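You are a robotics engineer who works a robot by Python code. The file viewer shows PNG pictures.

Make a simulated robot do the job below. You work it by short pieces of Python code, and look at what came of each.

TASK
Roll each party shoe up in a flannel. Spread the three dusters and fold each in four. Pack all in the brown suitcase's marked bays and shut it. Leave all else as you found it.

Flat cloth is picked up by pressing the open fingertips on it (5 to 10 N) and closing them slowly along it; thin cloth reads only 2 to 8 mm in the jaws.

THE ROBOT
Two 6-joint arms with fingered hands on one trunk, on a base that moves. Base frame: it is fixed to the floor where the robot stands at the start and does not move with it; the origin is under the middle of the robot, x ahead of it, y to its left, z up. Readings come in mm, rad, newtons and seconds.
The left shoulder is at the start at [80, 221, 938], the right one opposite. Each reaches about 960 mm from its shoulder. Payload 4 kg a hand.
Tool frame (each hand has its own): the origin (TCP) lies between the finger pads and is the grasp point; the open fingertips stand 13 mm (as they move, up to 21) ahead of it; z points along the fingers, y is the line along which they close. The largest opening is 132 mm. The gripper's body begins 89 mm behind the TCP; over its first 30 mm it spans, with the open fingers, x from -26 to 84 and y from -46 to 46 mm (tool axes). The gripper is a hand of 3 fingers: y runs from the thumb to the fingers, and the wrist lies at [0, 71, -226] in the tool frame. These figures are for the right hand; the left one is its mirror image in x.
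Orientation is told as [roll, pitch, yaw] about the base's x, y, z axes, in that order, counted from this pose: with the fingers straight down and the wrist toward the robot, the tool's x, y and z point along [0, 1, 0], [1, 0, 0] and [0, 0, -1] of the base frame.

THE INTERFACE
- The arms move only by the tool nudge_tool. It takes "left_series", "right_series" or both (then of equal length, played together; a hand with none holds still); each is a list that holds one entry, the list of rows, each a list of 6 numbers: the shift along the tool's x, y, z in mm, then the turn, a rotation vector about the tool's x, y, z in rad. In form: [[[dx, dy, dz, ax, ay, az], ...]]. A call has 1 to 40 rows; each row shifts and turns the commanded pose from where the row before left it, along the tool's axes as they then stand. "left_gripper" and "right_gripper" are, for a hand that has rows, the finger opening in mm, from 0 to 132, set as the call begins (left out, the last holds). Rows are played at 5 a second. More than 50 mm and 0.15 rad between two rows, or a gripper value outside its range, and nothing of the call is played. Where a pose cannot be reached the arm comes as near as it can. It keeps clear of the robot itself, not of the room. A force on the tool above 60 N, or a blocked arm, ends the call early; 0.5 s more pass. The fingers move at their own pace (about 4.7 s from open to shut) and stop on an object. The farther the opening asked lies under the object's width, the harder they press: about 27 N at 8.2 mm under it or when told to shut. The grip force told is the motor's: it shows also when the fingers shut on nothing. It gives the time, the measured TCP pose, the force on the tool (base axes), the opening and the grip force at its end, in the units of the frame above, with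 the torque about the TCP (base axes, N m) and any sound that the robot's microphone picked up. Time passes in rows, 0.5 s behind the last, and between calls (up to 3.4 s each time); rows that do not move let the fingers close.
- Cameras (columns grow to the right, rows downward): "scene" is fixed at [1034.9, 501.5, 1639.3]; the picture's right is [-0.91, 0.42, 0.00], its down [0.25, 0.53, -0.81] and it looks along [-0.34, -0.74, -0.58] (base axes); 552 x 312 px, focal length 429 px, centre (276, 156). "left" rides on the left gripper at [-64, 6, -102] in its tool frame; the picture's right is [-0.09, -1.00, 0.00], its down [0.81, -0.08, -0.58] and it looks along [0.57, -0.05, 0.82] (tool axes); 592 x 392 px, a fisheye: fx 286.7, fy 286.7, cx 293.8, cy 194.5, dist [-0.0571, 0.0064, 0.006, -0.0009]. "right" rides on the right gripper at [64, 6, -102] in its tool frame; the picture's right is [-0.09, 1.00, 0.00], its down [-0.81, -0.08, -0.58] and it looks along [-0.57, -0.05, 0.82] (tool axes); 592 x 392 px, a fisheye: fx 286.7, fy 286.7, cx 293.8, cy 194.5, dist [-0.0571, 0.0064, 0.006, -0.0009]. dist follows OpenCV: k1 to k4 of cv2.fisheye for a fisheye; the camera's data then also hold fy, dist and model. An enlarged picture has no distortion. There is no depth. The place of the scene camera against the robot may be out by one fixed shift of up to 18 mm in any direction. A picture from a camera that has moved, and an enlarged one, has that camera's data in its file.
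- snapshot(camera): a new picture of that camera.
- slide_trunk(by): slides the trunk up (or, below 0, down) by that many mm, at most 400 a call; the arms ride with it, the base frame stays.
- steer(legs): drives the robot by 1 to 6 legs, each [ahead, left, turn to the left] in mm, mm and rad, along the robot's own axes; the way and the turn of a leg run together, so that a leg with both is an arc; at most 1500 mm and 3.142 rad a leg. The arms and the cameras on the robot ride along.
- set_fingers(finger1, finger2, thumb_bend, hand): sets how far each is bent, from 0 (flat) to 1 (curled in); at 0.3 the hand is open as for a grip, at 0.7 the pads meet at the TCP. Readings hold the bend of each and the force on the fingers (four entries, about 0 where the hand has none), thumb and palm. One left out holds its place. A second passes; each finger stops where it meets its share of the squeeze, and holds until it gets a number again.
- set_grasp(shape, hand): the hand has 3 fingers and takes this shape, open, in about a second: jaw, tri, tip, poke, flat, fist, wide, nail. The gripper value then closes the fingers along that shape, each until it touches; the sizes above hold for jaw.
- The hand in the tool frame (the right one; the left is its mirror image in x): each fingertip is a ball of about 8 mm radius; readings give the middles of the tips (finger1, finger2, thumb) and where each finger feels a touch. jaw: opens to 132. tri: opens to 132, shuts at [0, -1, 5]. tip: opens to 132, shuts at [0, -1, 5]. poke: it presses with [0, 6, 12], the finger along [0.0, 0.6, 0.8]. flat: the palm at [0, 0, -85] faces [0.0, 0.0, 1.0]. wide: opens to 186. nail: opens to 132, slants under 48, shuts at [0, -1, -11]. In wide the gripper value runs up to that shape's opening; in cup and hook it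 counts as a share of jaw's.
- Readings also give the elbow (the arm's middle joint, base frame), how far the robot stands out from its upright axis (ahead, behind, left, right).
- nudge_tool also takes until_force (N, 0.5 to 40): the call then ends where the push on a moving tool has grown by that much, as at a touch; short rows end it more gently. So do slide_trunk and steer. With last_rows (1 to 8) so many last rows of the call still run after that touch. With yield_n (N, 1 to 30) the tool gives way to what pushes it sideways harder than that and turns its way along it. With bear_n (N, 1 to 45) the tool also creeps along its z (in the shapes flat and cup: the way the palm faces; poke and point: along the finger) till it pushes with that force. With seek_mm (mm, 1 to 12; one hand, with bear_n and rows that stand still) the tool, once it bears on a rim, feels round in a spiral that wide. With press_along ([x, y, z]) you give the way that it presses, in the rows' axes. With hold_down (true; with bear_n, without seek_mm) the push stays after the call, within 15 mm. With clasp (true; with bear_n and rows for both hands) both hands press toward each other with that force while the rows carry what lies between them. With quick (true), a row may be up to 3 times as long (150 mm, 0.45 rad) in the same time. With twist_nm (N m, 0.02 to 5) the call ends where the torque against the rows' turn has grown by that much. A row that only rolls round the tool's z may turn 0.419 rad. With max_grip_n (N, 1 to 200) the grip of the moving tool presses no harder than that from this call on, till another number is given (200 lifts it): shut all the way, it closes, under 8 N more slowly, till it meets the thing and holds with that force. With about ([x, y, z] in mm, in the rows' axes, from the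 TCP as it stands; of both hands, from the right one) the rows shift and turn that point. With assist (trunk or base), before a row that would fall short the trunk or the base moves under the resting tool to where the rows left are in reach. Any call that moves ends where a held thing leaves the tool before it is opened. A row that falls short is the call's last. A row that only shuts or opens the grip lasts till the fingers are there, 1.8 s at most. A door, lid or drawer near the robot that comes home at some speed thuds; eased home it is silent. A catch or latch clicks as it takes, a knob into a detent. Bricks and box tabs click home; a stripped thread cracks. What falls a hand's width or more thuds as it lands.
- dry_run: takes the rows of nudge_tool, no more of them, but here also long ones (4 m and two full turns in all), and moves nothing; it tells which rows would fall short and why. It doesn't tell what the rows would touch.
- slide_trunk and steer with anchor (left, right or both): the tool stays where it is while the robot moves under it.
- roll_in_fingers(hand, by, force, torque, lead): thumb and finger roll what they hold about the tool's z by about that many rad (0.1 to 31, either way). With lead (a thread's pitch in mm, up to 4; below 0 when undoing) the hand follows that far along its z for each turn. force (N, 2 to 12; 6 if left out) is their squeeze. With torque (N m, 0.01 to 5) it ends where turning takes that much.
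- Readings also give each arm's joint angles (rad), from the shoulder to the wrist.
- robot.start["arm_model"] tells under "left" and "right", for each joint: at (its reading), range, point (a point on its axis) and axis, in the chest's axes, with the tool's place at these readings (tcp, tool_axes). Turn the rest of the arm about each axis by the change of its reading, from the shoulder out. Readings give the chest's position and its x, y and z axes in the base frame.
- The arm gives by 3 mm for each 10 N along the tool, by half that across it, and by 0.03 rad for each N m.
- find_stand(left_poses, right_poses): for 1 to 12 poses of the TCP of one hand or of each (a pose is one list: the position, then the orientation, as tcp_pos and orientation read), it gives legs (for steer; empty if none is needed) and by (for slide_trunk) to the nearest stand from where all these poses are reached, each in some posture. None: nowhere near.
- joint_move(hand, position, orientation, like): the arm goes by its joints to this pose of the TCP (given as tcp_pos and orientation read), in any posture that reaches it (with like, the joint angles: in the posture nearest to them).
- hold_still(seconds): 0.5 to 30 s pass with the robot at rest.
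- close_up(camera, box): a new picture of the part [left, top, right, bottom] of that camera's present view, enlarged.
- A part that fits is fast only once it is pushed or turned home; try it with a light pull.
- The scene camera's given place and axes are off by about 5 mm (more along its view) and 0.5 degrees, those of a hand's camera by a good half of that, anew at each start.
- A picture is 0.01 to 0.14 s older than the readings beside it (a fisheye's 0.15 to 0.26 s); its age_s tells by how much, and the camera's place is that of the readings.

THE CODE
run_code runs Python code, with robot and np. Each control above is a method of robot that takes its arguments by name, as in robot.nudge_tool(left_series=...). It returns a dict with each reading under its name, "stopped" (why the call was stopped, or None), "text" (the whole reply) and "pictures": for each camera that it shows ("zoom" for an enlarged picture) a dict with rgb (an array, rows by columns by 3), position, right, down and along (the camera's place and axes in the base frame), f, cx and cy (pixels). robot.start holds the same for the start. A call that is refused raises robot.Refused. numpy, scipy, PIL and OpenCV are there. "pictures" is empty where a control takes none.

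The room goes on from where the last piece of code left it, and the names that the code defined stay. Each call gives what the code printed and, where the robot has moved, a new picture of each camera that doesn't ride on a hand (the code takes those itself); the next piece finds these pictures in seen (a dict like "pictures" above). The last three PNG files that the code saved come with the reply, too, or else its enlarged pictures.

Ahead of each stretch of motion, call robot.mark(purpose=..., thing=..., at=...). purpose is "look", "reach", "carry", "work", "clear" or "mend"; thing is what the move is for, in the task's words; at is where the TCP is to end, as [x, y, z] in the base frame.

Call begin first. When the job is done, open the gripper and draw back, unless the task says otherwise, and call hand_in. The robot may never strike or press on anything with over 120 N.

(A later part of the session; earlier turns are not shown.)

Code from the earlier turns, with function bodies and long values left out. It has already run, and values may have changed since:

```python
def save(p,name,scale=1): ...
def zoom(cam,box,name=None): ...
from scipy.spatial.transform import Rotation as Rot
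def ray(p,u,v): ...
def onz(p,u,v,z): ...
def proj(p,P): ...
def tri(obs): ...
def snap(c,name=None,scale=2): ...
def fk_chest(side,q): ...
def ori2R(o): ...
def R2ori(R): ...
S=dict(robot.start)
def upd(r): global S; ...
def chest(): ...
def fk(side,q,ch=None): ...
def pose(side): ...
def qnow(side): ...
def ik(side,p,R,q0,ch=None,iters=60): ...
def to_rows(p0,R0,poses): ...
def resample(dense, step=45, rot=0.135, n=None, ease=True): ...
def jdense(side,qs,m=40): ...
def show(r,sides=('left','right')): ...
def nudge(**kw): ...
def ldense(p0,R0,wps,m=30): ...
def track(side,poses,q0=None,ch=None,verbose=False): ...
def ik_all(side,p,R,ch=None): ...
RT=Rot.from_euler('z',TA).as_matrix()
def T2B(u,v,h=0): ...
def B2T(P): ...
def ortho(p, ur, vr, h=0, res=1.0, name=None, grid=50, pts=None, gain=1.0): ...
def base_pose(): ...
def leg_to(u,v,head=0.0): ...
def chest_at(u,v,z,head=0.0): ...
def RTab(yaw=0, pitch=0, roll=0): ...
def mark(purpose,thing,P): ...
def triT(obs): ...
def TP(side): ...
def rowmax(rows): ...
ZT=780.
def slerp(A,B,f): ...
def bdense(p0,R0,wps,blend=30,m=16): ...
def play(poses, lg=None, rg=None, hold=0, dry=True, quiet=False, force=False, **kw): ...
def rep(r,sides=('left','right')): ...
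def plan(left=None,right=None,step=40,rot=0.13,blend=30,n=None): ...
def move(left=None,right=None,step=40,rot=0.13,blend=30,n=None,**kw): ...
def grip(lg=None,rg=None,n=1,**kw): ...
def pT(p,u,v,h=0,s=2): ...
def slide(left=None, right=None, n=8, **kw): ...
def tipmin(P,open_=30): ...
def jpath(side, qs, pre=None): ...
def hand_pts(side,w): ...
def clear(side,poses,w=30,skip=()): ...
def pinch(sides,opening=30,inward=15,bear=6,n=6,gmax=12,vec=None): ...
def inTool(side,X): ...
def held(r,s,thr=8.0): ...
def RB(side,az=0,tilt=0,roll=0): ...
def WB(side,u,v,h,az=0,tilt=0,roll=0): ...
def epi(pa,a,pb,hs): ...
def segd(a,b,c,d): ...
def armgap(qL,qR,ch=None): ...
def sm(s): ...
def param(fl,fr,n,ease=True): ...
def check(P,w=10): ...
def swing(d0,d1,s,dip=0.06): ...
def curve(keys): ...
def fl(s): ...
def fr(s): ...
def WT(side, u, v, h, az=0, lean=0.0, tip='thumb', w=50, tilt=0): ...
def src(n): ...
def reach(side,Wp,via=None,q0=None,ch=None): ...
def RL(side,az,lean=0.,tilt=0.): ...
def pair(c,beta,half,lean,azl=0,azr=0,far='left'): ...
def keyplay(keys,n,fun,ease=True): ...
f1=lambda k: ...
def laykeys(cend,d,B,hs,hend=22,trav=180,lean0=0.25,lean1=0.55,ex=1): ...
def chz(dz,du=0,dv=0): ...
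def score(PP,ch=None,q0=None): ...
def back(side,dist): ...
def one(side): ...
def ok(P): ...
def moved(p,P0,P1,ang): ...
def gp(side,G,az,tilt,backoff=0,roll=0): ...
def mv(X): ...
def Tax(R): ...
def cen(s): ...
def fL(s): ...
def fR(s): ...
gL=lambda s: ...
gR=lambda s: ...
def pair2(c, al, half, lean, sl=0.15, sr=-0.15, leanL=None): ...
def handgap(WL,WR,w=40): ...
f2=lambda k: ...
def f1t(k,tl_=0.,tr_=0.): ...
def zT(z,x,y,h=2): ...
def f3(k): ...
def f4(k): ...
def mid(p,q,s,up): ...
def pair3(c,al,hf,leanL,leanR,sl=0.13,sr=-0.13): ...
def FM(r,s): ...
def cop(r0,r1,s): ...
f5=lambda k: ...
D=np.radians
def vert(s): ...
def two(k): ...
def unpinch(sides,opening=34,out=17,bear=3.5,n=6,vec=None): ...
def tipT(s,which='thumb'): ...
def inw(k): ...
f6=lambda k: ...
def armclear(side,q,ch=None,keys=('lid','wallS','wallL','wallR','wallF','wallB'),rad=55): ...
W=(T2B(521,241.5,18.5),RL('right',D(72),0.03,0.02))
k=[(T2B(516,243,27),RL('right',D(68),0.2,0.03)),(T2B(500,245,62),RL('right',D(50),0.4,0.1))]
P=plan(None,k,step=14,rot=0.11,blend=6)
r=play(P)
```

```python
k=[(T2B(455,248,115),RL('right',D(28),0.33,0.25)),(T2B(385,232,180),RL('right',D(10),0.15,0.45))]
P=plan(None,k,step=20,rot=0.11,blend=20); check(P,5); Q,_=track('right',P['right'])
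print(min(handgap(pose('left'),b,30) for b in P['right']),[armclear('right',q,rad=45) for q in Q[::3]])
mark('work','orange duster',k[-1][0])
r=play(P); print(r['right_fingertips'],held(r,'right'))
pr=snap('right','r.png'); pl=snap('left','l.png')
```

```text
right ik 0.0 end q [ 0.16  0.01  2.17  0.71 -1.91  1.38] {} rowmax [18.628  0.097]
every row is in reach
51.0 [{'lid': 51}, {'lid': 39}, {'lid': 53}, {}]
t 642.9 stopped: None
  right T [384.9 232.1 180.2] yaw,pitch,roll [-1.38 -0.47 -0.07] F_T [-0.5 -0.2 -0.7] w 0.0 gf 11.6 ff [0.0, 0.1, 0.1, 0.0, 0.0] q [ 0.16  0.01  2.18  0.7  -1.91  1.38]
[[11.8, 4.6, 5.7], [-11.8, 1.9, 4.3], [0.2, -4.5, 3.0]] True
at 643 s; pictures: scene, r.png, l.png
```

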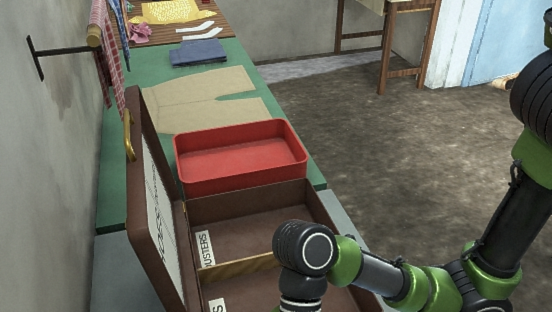

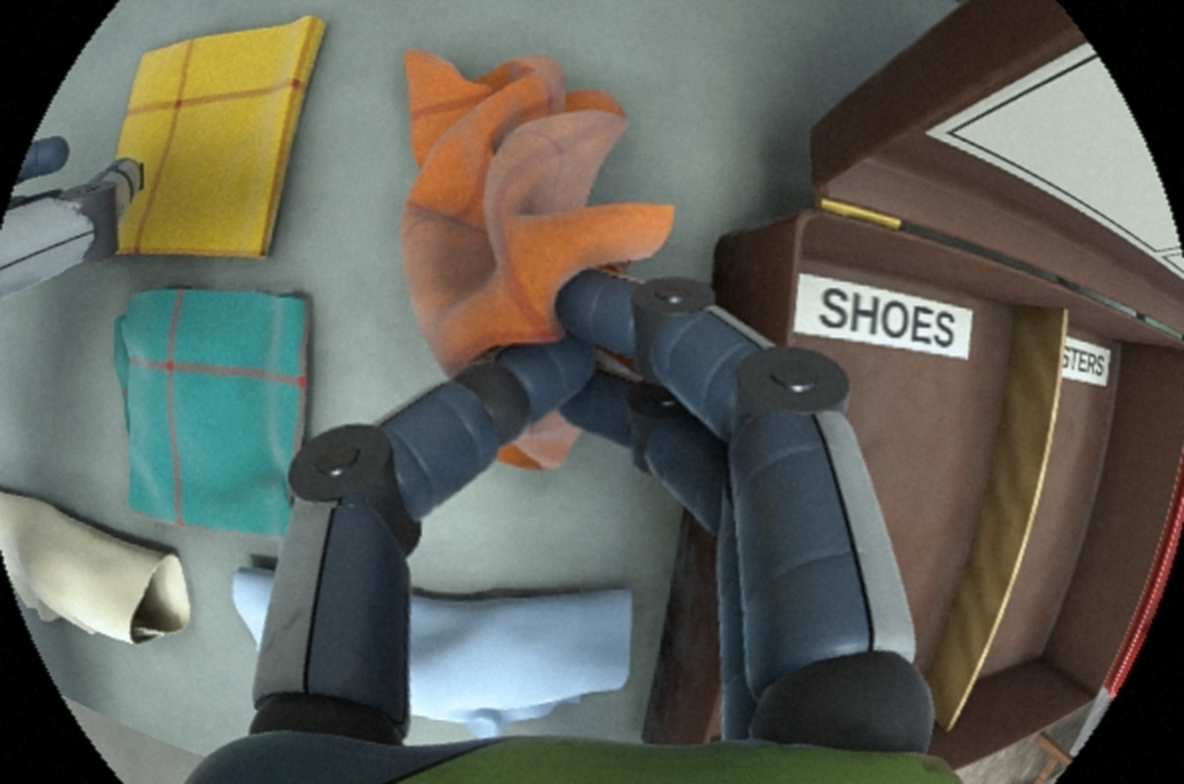

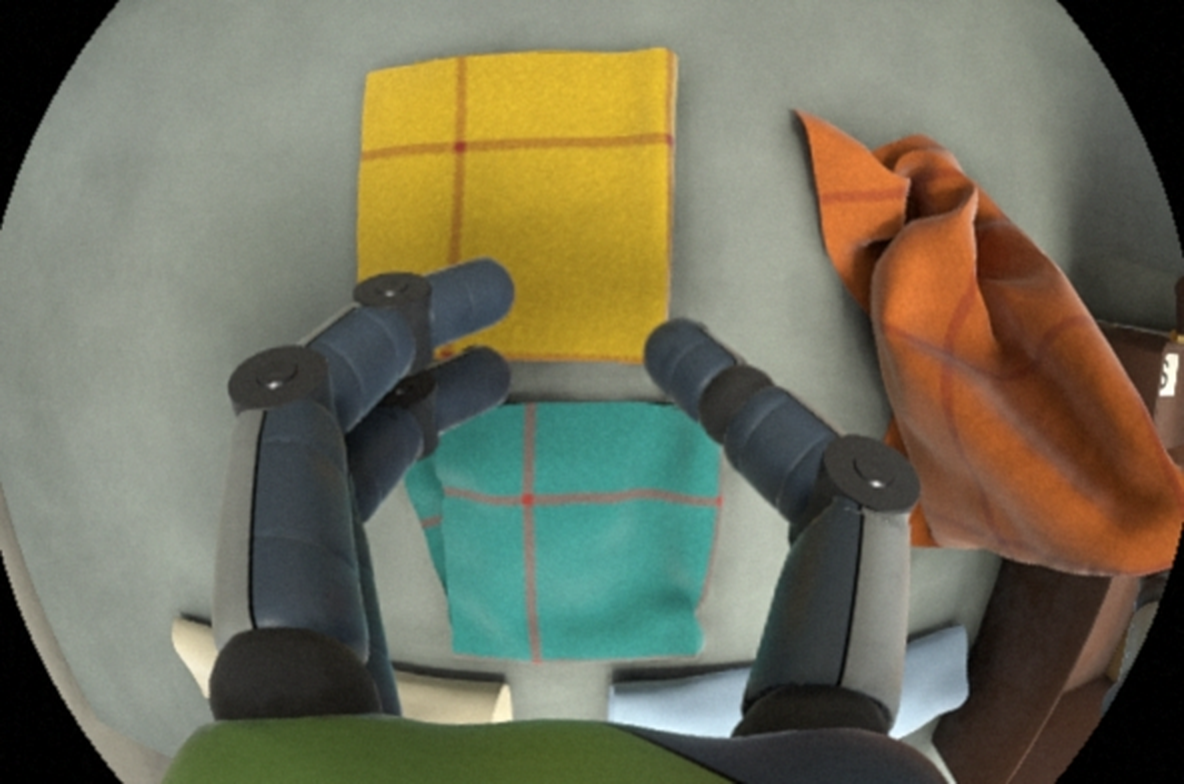

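```python
zl=zoom('left',[410,150,560,300],'zl.png'); zr=zoom('right',[190,10,340,160],'zr.png'); z3=zoom('scene',[230,200,400,312],'z3.png')
print(pT(pl,885,440,2),pT(pl,915,545,2),pT(pl,793,110,2),pT(pr,405,52,2),pT(pr,540,468,10),pT(pr,500,455,2))
```

```text
[376.5 273.    2. ] [310.8 237.7   2. ] [540.2 330.6   2. ] [536.2 328.4   2. ] [310.3 232.1  10. ] [313.8 253.7   2. ]
at 643 s; pictures: zl.png, zr.png, z3.png
```

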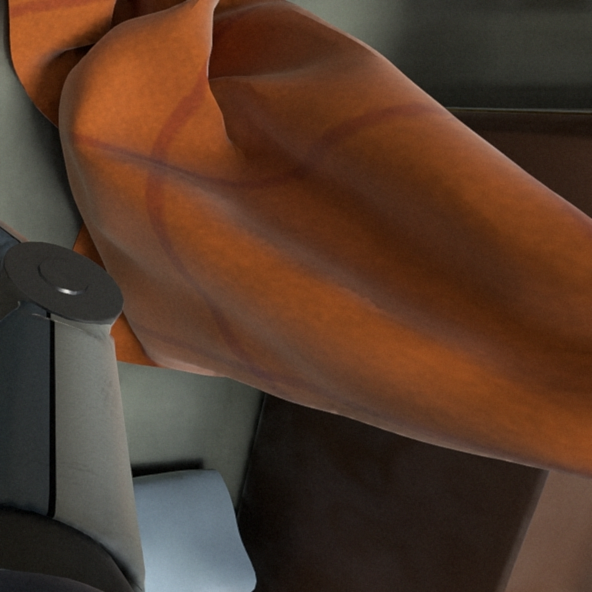

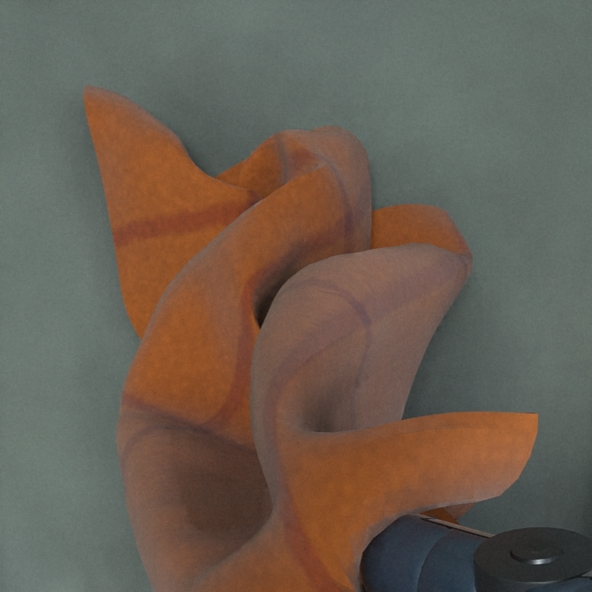

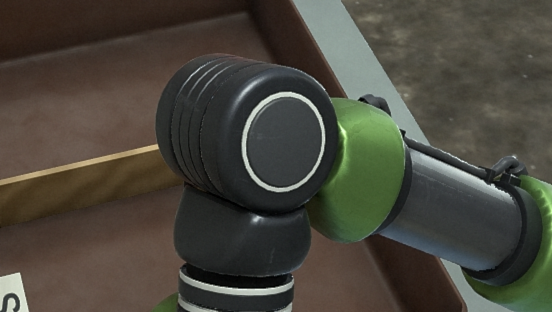

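```python
WL=(T2B(325,325,105),RL('left',0,0.25,0.2))
P=plan([WL],None,step=22); check(P,30); print(min(handgap(a,pose('right'),30) for a in P['left']))
mark('reach','orange duster',WL[0])
r=play(P)
pl=snap('left','l.png'); pr=snap('right','r.png')
```

```text
left ik 0.1 end q [-0.6   0.06  1.84  0.67 -1.19  2.11] {} rowmax [19.566  0.046]
every row is in reach
20.6
t 645.7 stopped: None
  left T [325.1 325.1 105. ] yaw,pitch,roll [ 1.57 -0.2  -0.25] F_T [ 2.1  0.3 -1.1] w 29.8 gf 0.1 ff [0.1, 0.0, 0.0, 0.1, 0.1] q [-0.61  0.05  1.85  0.67 -1.19  2.11]
at 646 s; pictures: scene, l.png, r.png
```

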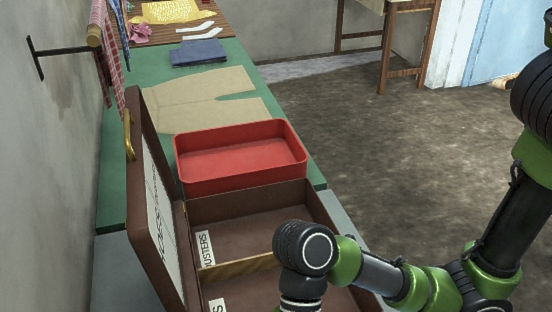

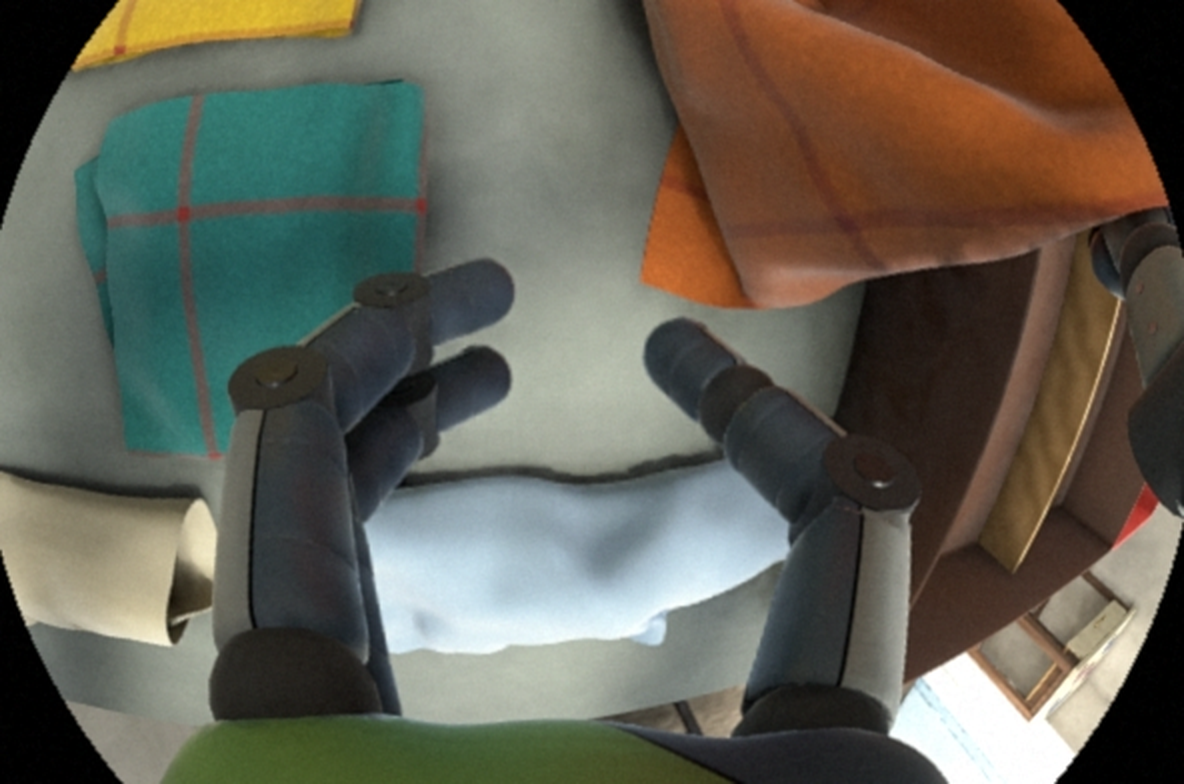

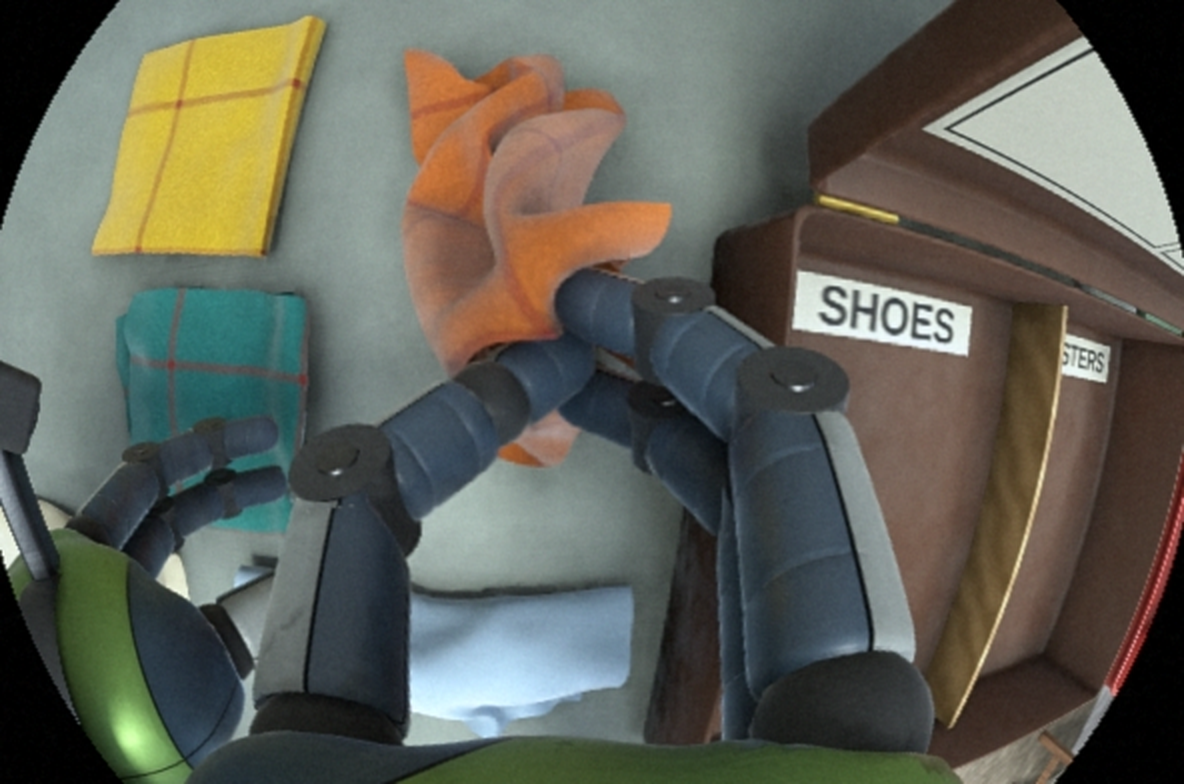

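```python
Qc=pT(pl,642,281,2); Qs=pT(pl,661,183,2); Qn=pT(pl,730,307,2); print(Qc,Qs,Qn,pT(pl,755,303,6),pT(pl,700,195,15))
e2=(Qs-Qc)/np.linalg.norm(Qs-Qc); azq=np.arctan2(e2[1],e2[0]); e1=np.array([e2[1],-e2[0],0]); print(np.degrees(azq))
F=Qc+e2*21+e1*9; print(F)
def WF(F,az,lean,w,tilt=0.0,h=2):
    R=RL('left',az,lean,tilt); return (T2B(F[0],F[1],h+8)-R@np.array([0,w/2+8,5.]),R)
W1=WF(F,azq,0.3,8,0.02,h=6)
P=plan([(W1[0]+RT@np.array([0,22,28.]),W1[1]),W1],None,step=18,blend=12); check(P,8); print(min(handgap(a,pose('right'),10) for a in P['left']))
r=play(P,lg=8,hold=1)
pl=snap('left','l.png')
```

```text
[319.6 273.1   2. ] [360.4 269.9   2. ] [310. 230.   2.] [313.6 219.8   6. ] [358.1 258.7  15. ]
-4.484606009544694
[339.832 262.486   2.   ]
left ik 0.0 end q [-0.63  0.29  1.3   0.91 -1.11  1.89] {} rowmax [15.899  0.047]
every row is in reach
0.3
t 647.8 stopped: None
  left T [338.8 251.8  22.5] yaw,pitch,roll [ 1.49  0.   -0.3 ] F_T [ 1.5  0.8 -1.3] w 7.0 gf 0.0 ff [0.1, 0.1, 0.0, 0.0, 0.1] q [-0.64  0.28  1.31  0.9  -1.1   1.9 ]
at 648 s; pictures: scene, l.png
```

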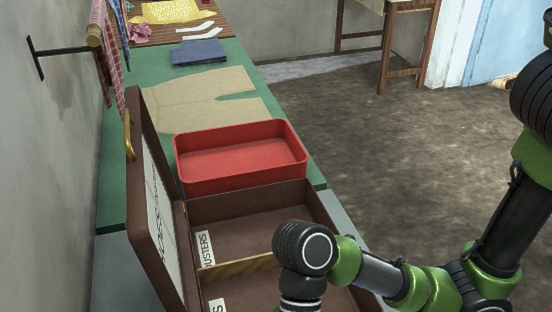

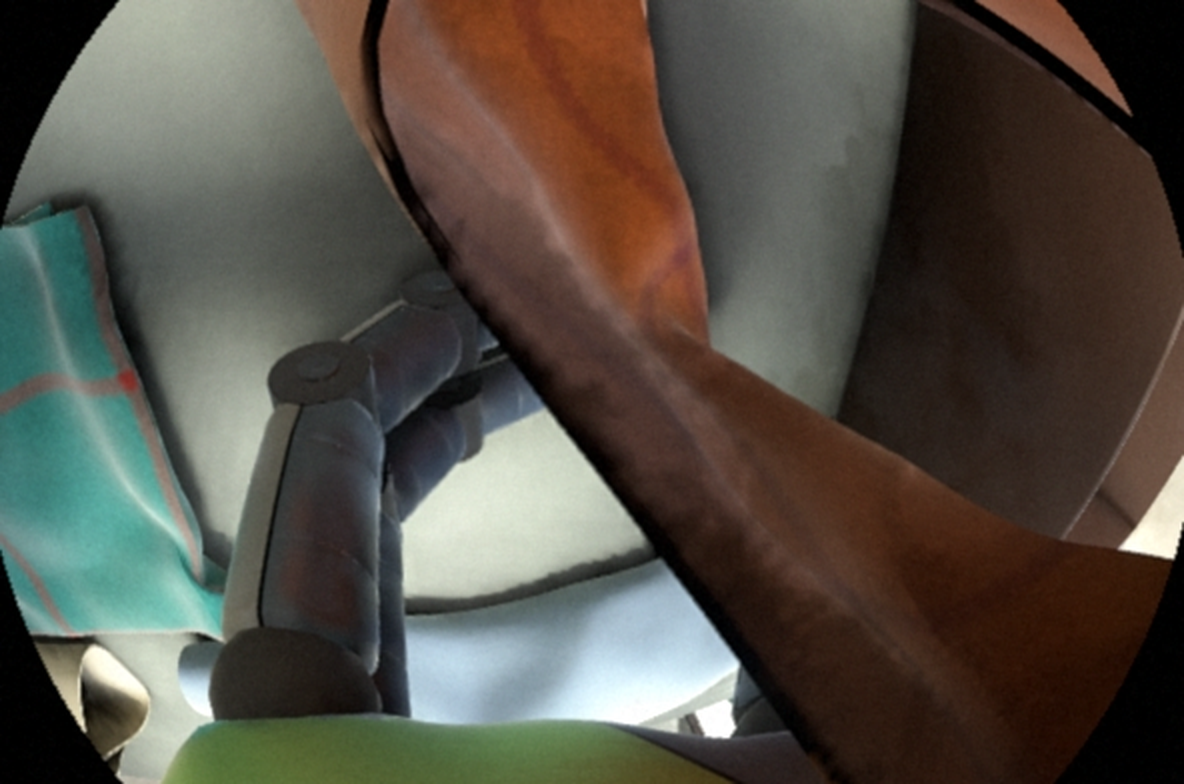

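```python
pr=snap('right','r.png'); rep(S if 'text' in S else r); print(handgap(pose('left'),pose('right'),8))
```

```text
t 647.8 stopped: None
  left T [338.8 251.8  22.5] yaw,pitch,roll [ 1.49  0.   -0.3 ] F_T [ 1.5  0.8 -1.3] w 7.0 gf 0.0 ff [0.1, 0.1, 0.0, 0.0, 0.1] q [-0.64  0.28  1.31  0.9  -1.1   1.9 ]
  right T [384.1 231.8 180.2] yaw,pitch,roll [-1.38 -0.47 -0.07] F_T [-0.2 -0.2 -0.4] w 0.0 gf 11.7 ff [0.0, 0.1, 0.0, 0.0, 0.0] q [ 0.16  0.01  2.18  0.7  -1.91  1.39]
2.7
at 648 s; pictures: r.png
```

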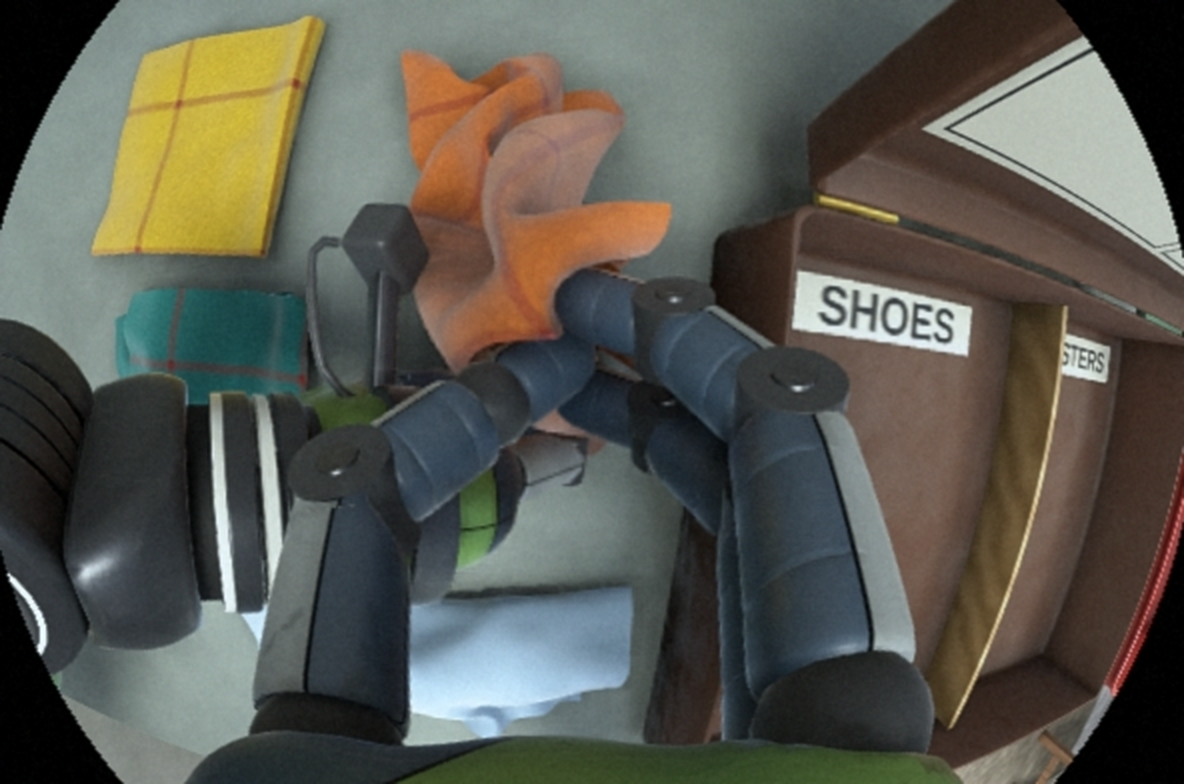

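```python
R2=RL('left',D(-40),0.35,0.5)
W2=(T2B(325,300,55),R2)
P=plan([(T2B(335,278,32),RL('left',D(-10),0.33,0.1)),W2],None,step=16,blend=10); check(P,8); print([handgap(a,pose('right'),10) for a in P['left']])
mark('mend','orange duster',W2[0])
r=play(P)
pl=snap('left','l.png'); pr=snap('right','r.png')
```

```text
left ik 0.0 end q [-0.49  0.11  1.52  1.13 -1.41  1.2 ] {} rowmax [15.151  0.123]
every row is in reach
[np.float64(6.6), np.float64(17.8), np.float64(30.6), np.float64(33.3), np.float64(32.2), np.float64(30.2), np.float64(30.4)]
t 649.7 stopped: None
  left T [324.7 300.8  55.2] yaw,pitch,roll [ 0.91 -0.17 -0.58] F_T [ 2.   0.8 -2. ] w 7.0 gf 0.1 ff [0.1, 0.0, 0.1, 0.1, 0.0] q [-0.49  0.11  1.53  1.13 -1.41  1.2 ]
at 650 s; pictures: scene, l.png, r.png
```

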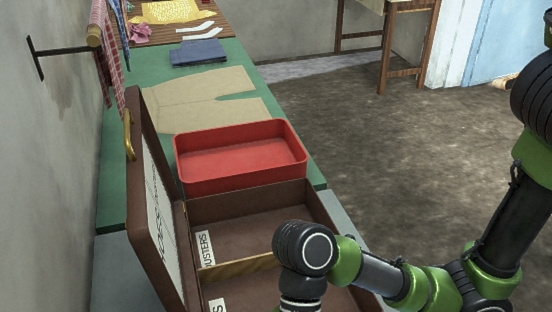

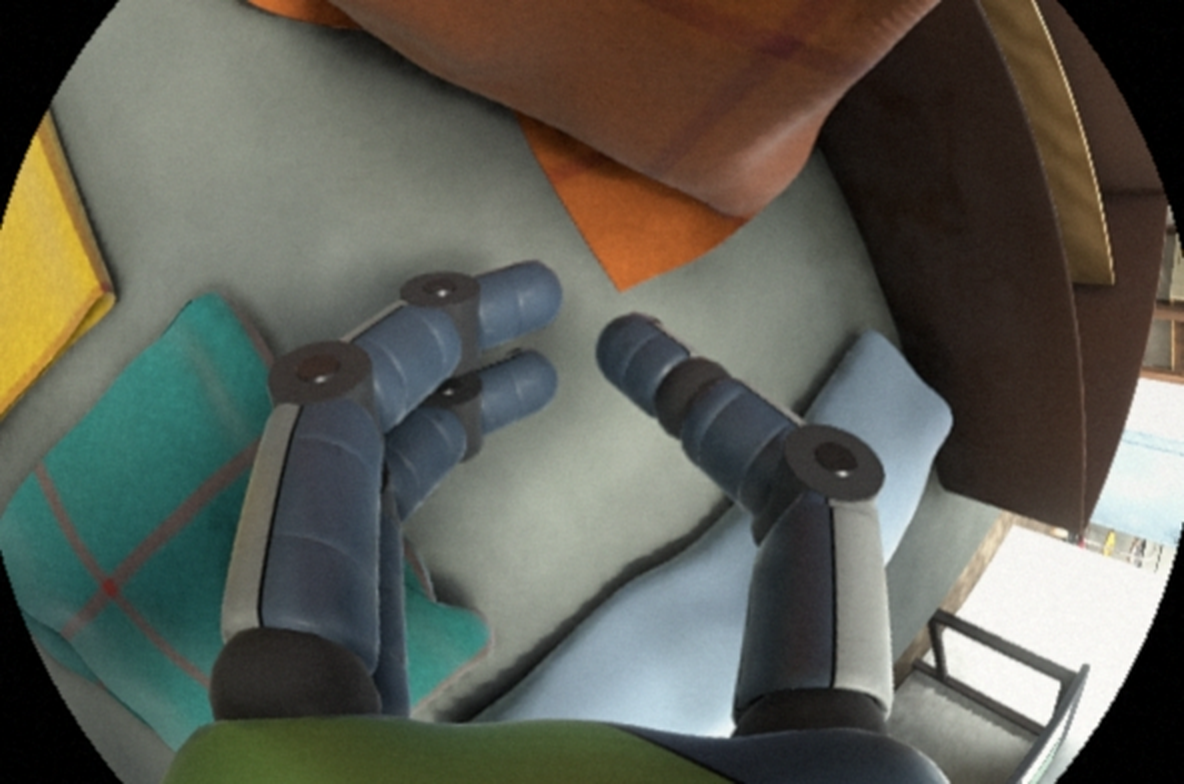

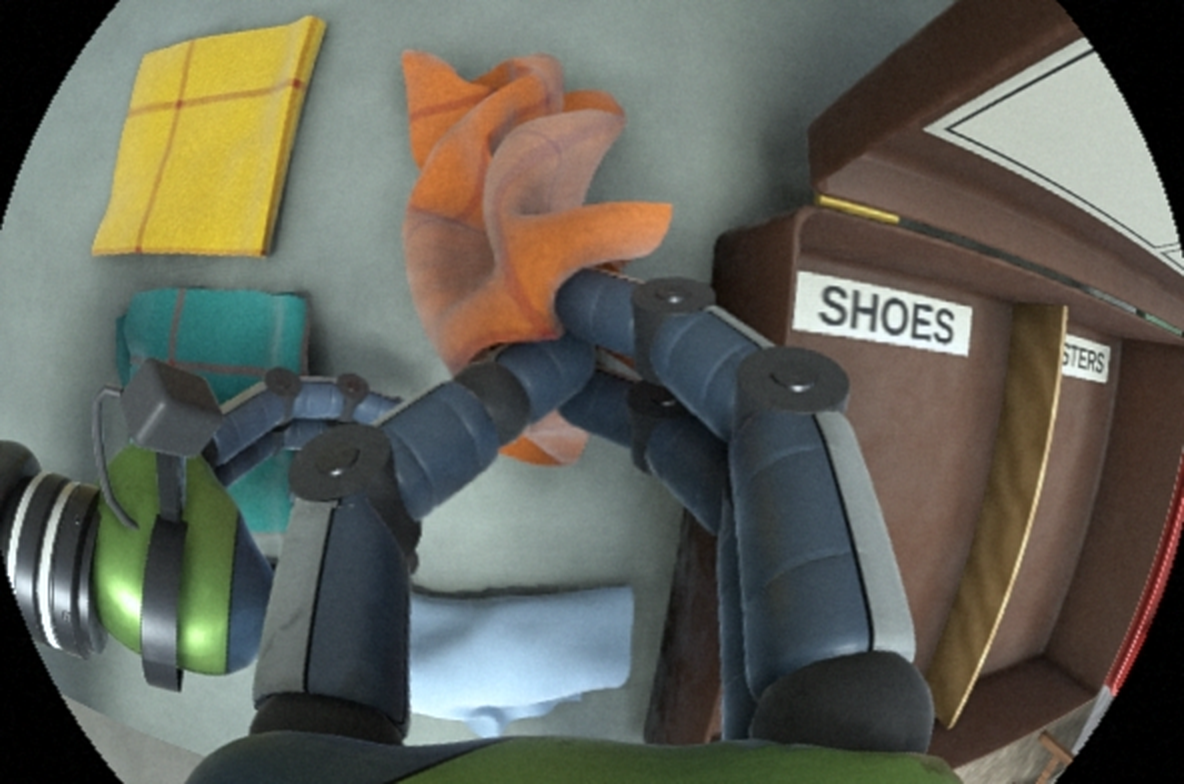

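```python
Qc=pT(pl,621,292,2); Qs=pT(pl,555,185,2); Qn=pT(pl,715,248,2); print(Qc,Qs,Qn)
t=np.array(S['left_fingertips']); R2=pose('left')[1]; o=(t@R2.T)@RT; print(o.round(1))
i=np.argmin(o[:,2]); e2=(Qs-Qc)/np.linalg.norm(Qs-Qc); e1=(Qn-Qc)/np.linalg.norm(Qn-Qc)
C=Qc+12*e1+13*e2; print(C)
W=(T2B(C[0],C[1],2+8+7)-R2@t[i],R2)
P=plan([W],None,step=16); print([handgap(a,pose('right'),10) for a in P['left']]); check(P,8)
mark('reach','orange duster',W[0])
r=play(P)
r=slide(left=(0,0,-11),n=2,until_force=3.5); print(B2T(pose('left')[0]+pose('left')[1]@t[i]))
pl=snap('left','l.png')
```

```text
[319. 264.   2.] [359.  263.2   2. ] [311.5 224.5   2. ]
[[ 17.9  -0.5  -3.4]
 [ -0.4  10.5 -14.6]
 [ -7.  -11.1   1.7]]
[329.759 251.951   2.   ]
[np.float64(28.0), np.float64(23.4), np.float64(21.1), np.float64(16.1), np.float64(14.5), np.float64(15.0)]
left ik 0.1 end q [-0.6   0.22  1.32  1.14 -1.27  1.16] {} rowmax [12.813  0.   ]
every row is in reach
t 651.5 stopped: None
  left T [330.7 241.5  31.4] yaw,pitch,roll [ 0.91 -0.17 -0.58] F_T [ 2.3  1.7 -1.2] w 7.0 gf 0.0 ff [0.0, 0.0, 0.0, 0.1, 0.0] q [-0.6   0.22  1.33  1.14 -1.27  1.16]
t 652.6 stopped: None
  left T [331.  241.7  21.5] yaw,pitch,roll [ 0.91 -0.17 -0.58] F_T [2.6 0.9 1.1] w 7.3 gf 0.1 ff [0.1, 0.0, 0.1, 0.0, 0.1] q [-0.6   0.22  1.29  1.15 -1.26  1.13]
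[330.621 252.133   6.882]
at 653 s; pictures: scene, l.png
```

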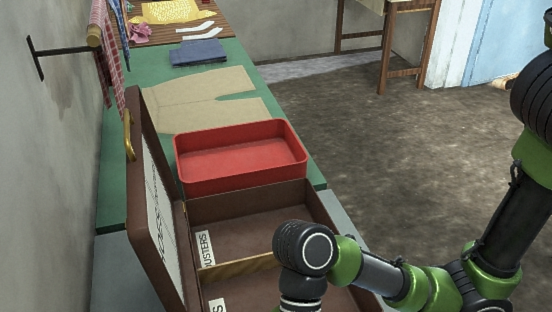

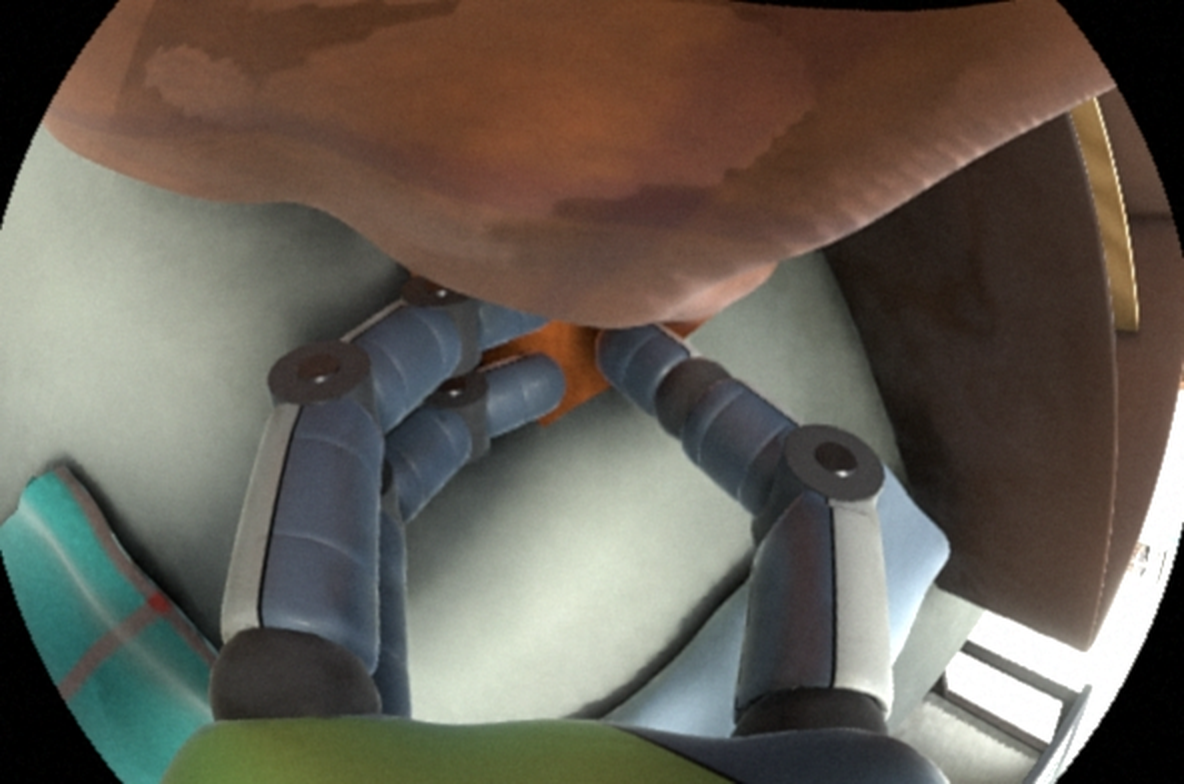

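```python
pL,RL_=pose('left'); WL=(pL+RT@np.array([-24,84,0.]),RL_); WR=(T2B(352,198,140),RL('right',D(5),0.15,0.4))
P=plan([WL],[WR],step=10); check(P,8); print(min(handgap(a,b,8) for a,b in zip(P['left'],P['right'])))
mark('work','orange duster',WL[0])
r=nudge(left_series=[[[0.]*6]*2],bear_n=4,press_along=vert('left'))
dz=pose('left')[0][2]-pL[2]; print(dz, r['left_force'])
P={'left':[(p+[0,0,dz-0.8],R) for p,R in P['left']],'right':P['right']}
r=play(P)
pl=snap('left','l.png'); pr=snap('right','r.png')
```

```text
left ik 0.1 end q [-0.46  0.05  1.5   1.15 -1.41  1.1 ] {} rowmax [9.707 0.   ]
right ik 0.1 end q [ 0.25 -0.08  2.16  0.68 -1.87  1.34] {} rowmax [6.852 0.011]
armgap 136.0
every row is in reach
24.4
-0.2999999999999545 [3.2, 0.7, 2.9]
t 655.7 stopped: None
  left T [307.2 325.2  22.4] yaw,pitch,roll [ 0.91 -0.17 -0.58] F_T [ 2.9 -1.1  7.7] w 7.1 gf 0.0 ff [0.0, 0.5, 0.0, 0.1, 0.1] q [-0.46  0.04  1.51  1.15 -1.41  1.11]
  right T [352.7 197.8 139.7] yaw,pitch,roll [-1.48 -0.42 -0.11] F_T [-0.5  0.  -0.6] w 0.0 gf 11.7 ff [0.0, 0.0, 0.0, 0.1, 0.1] q [ 0.26 -0.09  2.17  0.68 -1.87  1.33]
  > left_touch: [-, [15.6, 9.4, 13.6], -]
at 656 s; pictures: scene, l.png, r.png
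```

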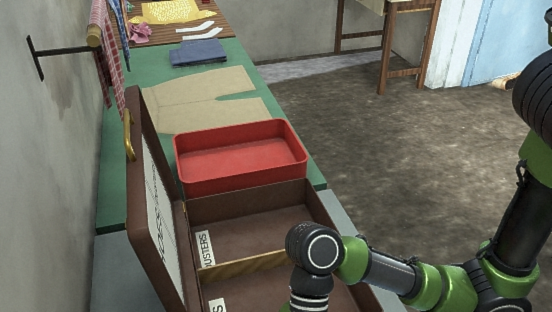

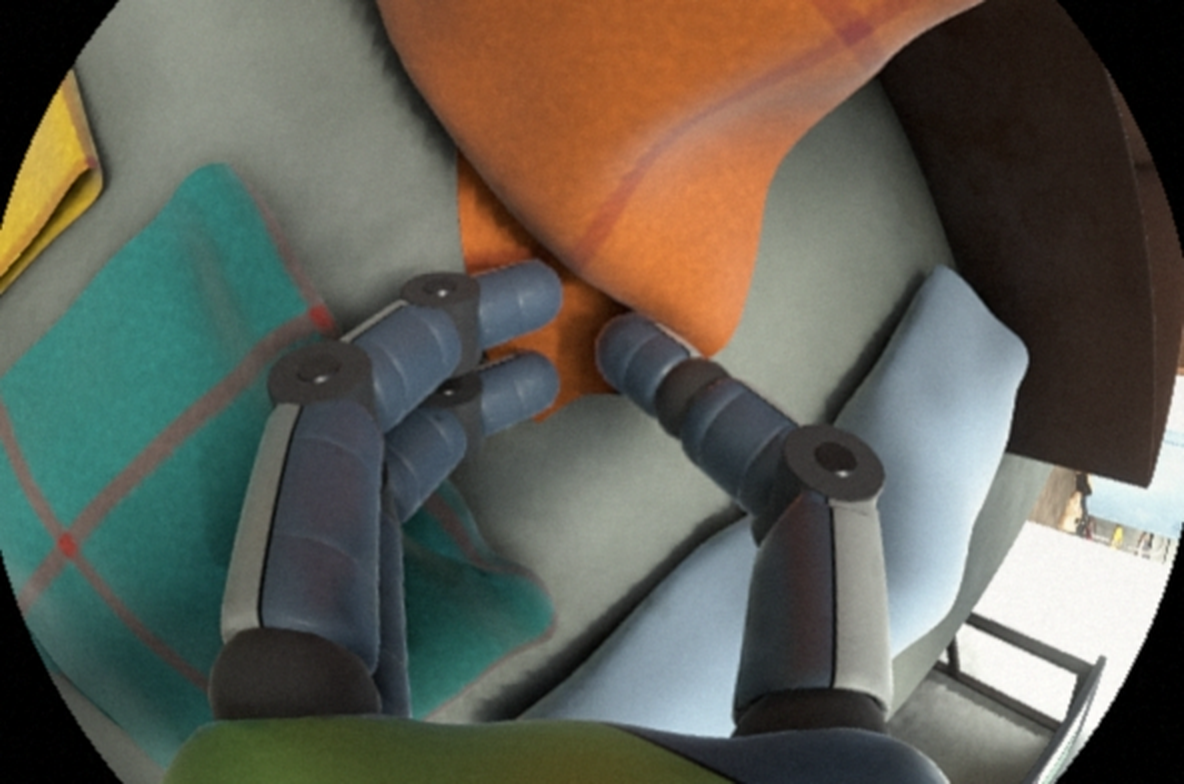

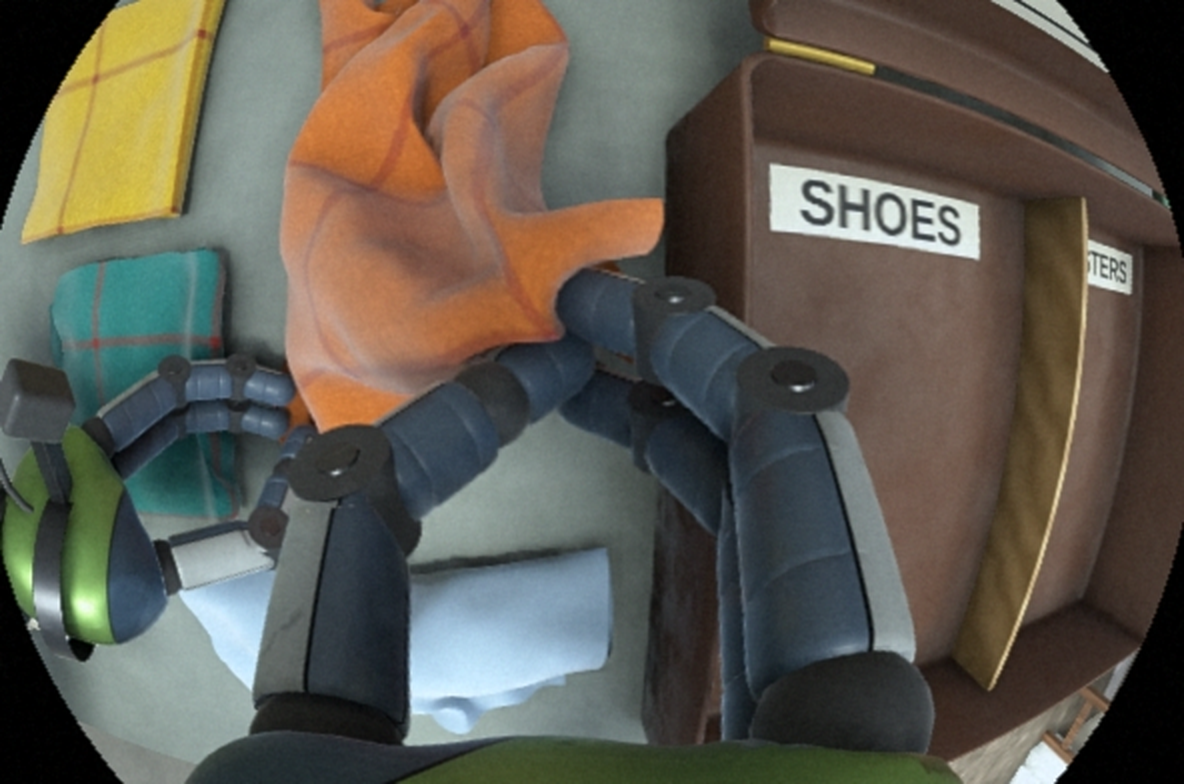

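```python
WR=(T2B(345,168,158),RL('right',D(3),0.15,0.4))
P=plan(None,[WR],step=7); check(P,5)
mark('work','orange duster',WR[0])
r=play(P,until_force=3)
pl=snap('left','l.png'); pr=snap('right','r.png')
```

```text
right ik 0.1 end q [ 0.34 -0.06  2.2   0.7  -1.94  1.34] {} rowmax [5.968 0.006]
every row is in reach
t 657.7 stopped: None
  right T [344.6 168.3 157.7] yaw,pitch,roll [-1.51 -0.41 -0.13] F_T [-0.8 -0.1 -0.3] w 0.0 gf 12.3 ff [0.0, 0.0, 0.0, 0.1, 0.1] q [ 0.33 -0.07  2.21  0.7  -1.94  1.34]
  > left_touch: [-, [16.1, 11.2, 14.1], -]
at 658 s; pictures: scene, l.png, r.png
```

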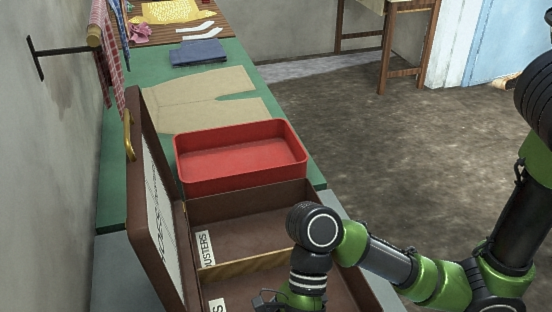

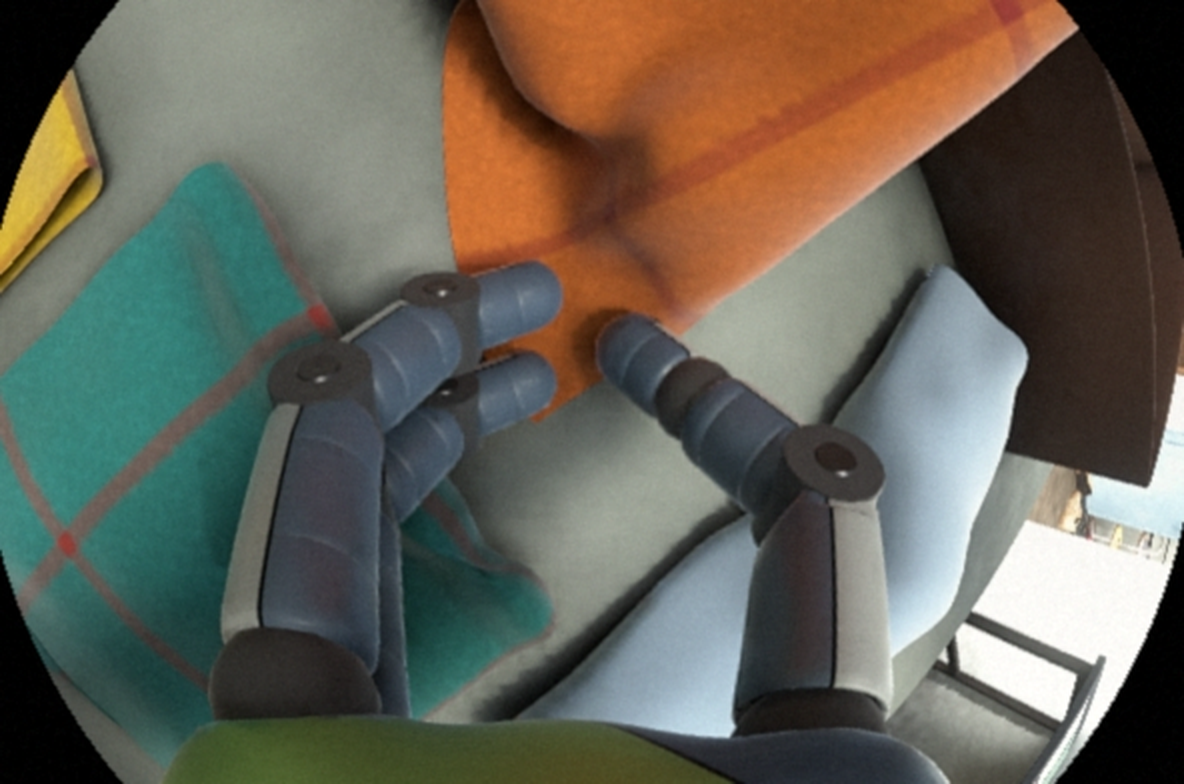

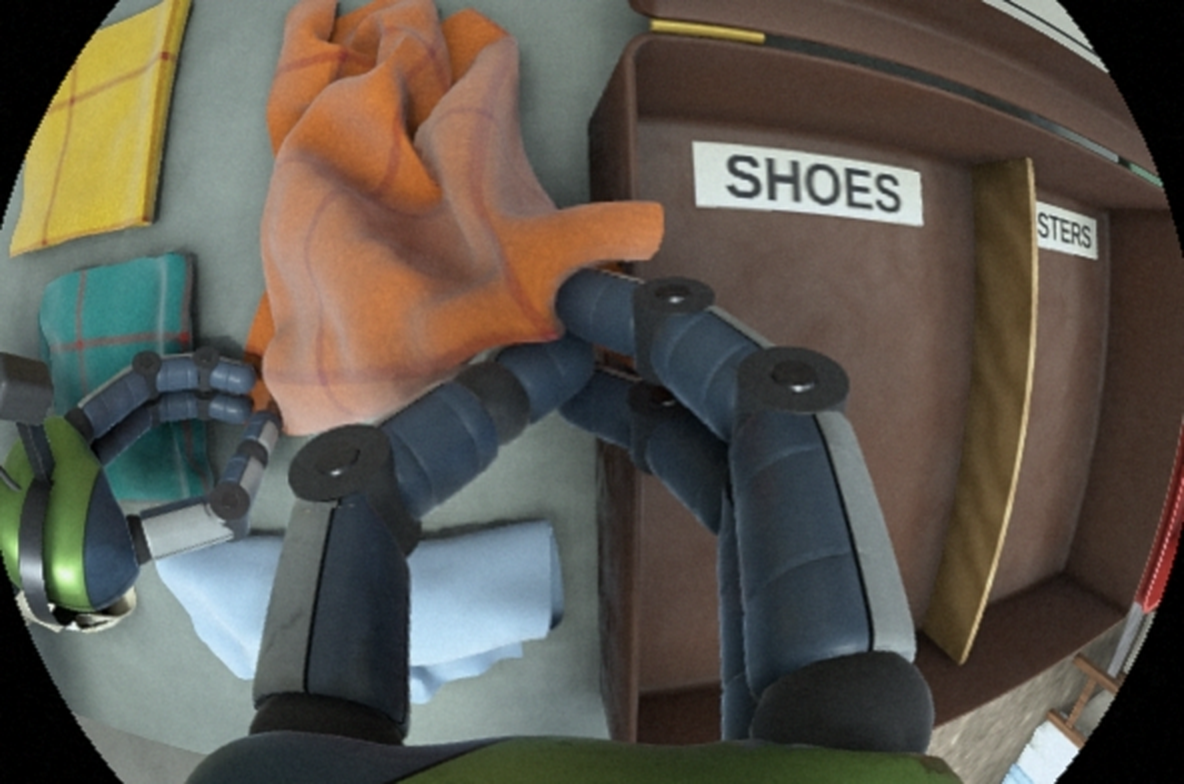

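```python
Qc=pT(pl,537,421,2); Qs=pT(pl,455,262,2); print(Qc,Qs); azq=np.arctan2(*(Qs-Qc)[[1,0]]); print(np.degrees(azq))
p0,R0=pose('left'); t=np.array(S['left_fingertips']); C=p0+R0@t[1]; print(B2T(C),t)
R1=RL('left',azq,0.06,0.03); rv=Rot.from_matrix(R0.T@R1).as_rotvec(); n=8; PL=[]
for i in range(1,n+1):
    R=R0@Rot.from_rotvec(rv*i/n).as_matrix(); w=min(7+5.6*i,30); tt=np.array([12,w/2+8,5.]); 
    c=C.copy(); c[2]=C[2]+(ZT+10.8-C[2])*i/n
    PL.append((c-R@tt,R))
WR=(T2B(345,178,140),RL('right',D(3),0.15,0.4))
PR=[pose('right')]*2+plan(None,[WR],n=6)['right']
P={'left':PL,'right':PR}; check(P,30); print([handgap(a,b,30) for a,b in zip(PL,PR)],B2T(PL[-1][0]))
```

```text
[296.5 338.5   2. ] [339.4 332.4   2. ]
-8.092703025581784
[305.111 335.766  10.206] [[-12.6  11.6   6.2]
 [ 11.6  10.9   4.1]
 [ -0.2 -12.8   3.4]]
left ik 0.0 end q [-0.65  0.21  1.46  0.66 -1.29  2.01] {} rowmax [3.283 0.089]
right ik 0.0 end q [ 0.31 -0.09  2.17  0.68 -1.88  1.32] {'wallL': (23.7, 7)} rowmax [4.04  0.001]
armgap 171.0
every row is in reach
[np.float64(102.8), np.float64(96.3), np.float64(88.8), np.float64(76.2), np.float64(64.0), np.float64(52.6), np.float64(41.7), np.float64(33.4)] [313.651 311.687  17.527]
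at 658 s; pictures: scene
```

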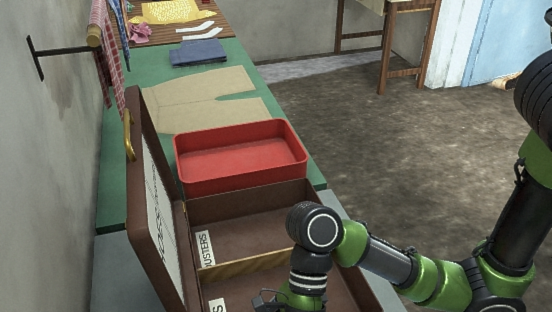

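```python
mark('reach','orange duster',PL[-1][0])
r0=play(P,lg=30,hold=1)
pl=snap('left','l.png')
```

```text
t 660.0 stopped: None
  left T [313.4 312.3  14.8] yaw,pitch,roll [ 1.43 -0.01 -0.06] F_T [0.9 0.2 3.8] w 20.2 gf 0.7 ff [0.0, 0.1, 0.1, 0.1, 0.0] q [-0.65  0.21  1.47  0.66 -1.29  2.01]
  right T [345.7 178.1 140.4] yaw,pitch,roll [-1.51 -0.41 -0.12] F_T [-0.6  0.2  0.1] w 0.0 gf 11.8 ff [0.0, 0.0, 0.0, 0.1, 0.0] q [ 0.31 -0.09  2.18  0.69 -1.89  1.32]
at 660 s; pictures: scene, l.png
```

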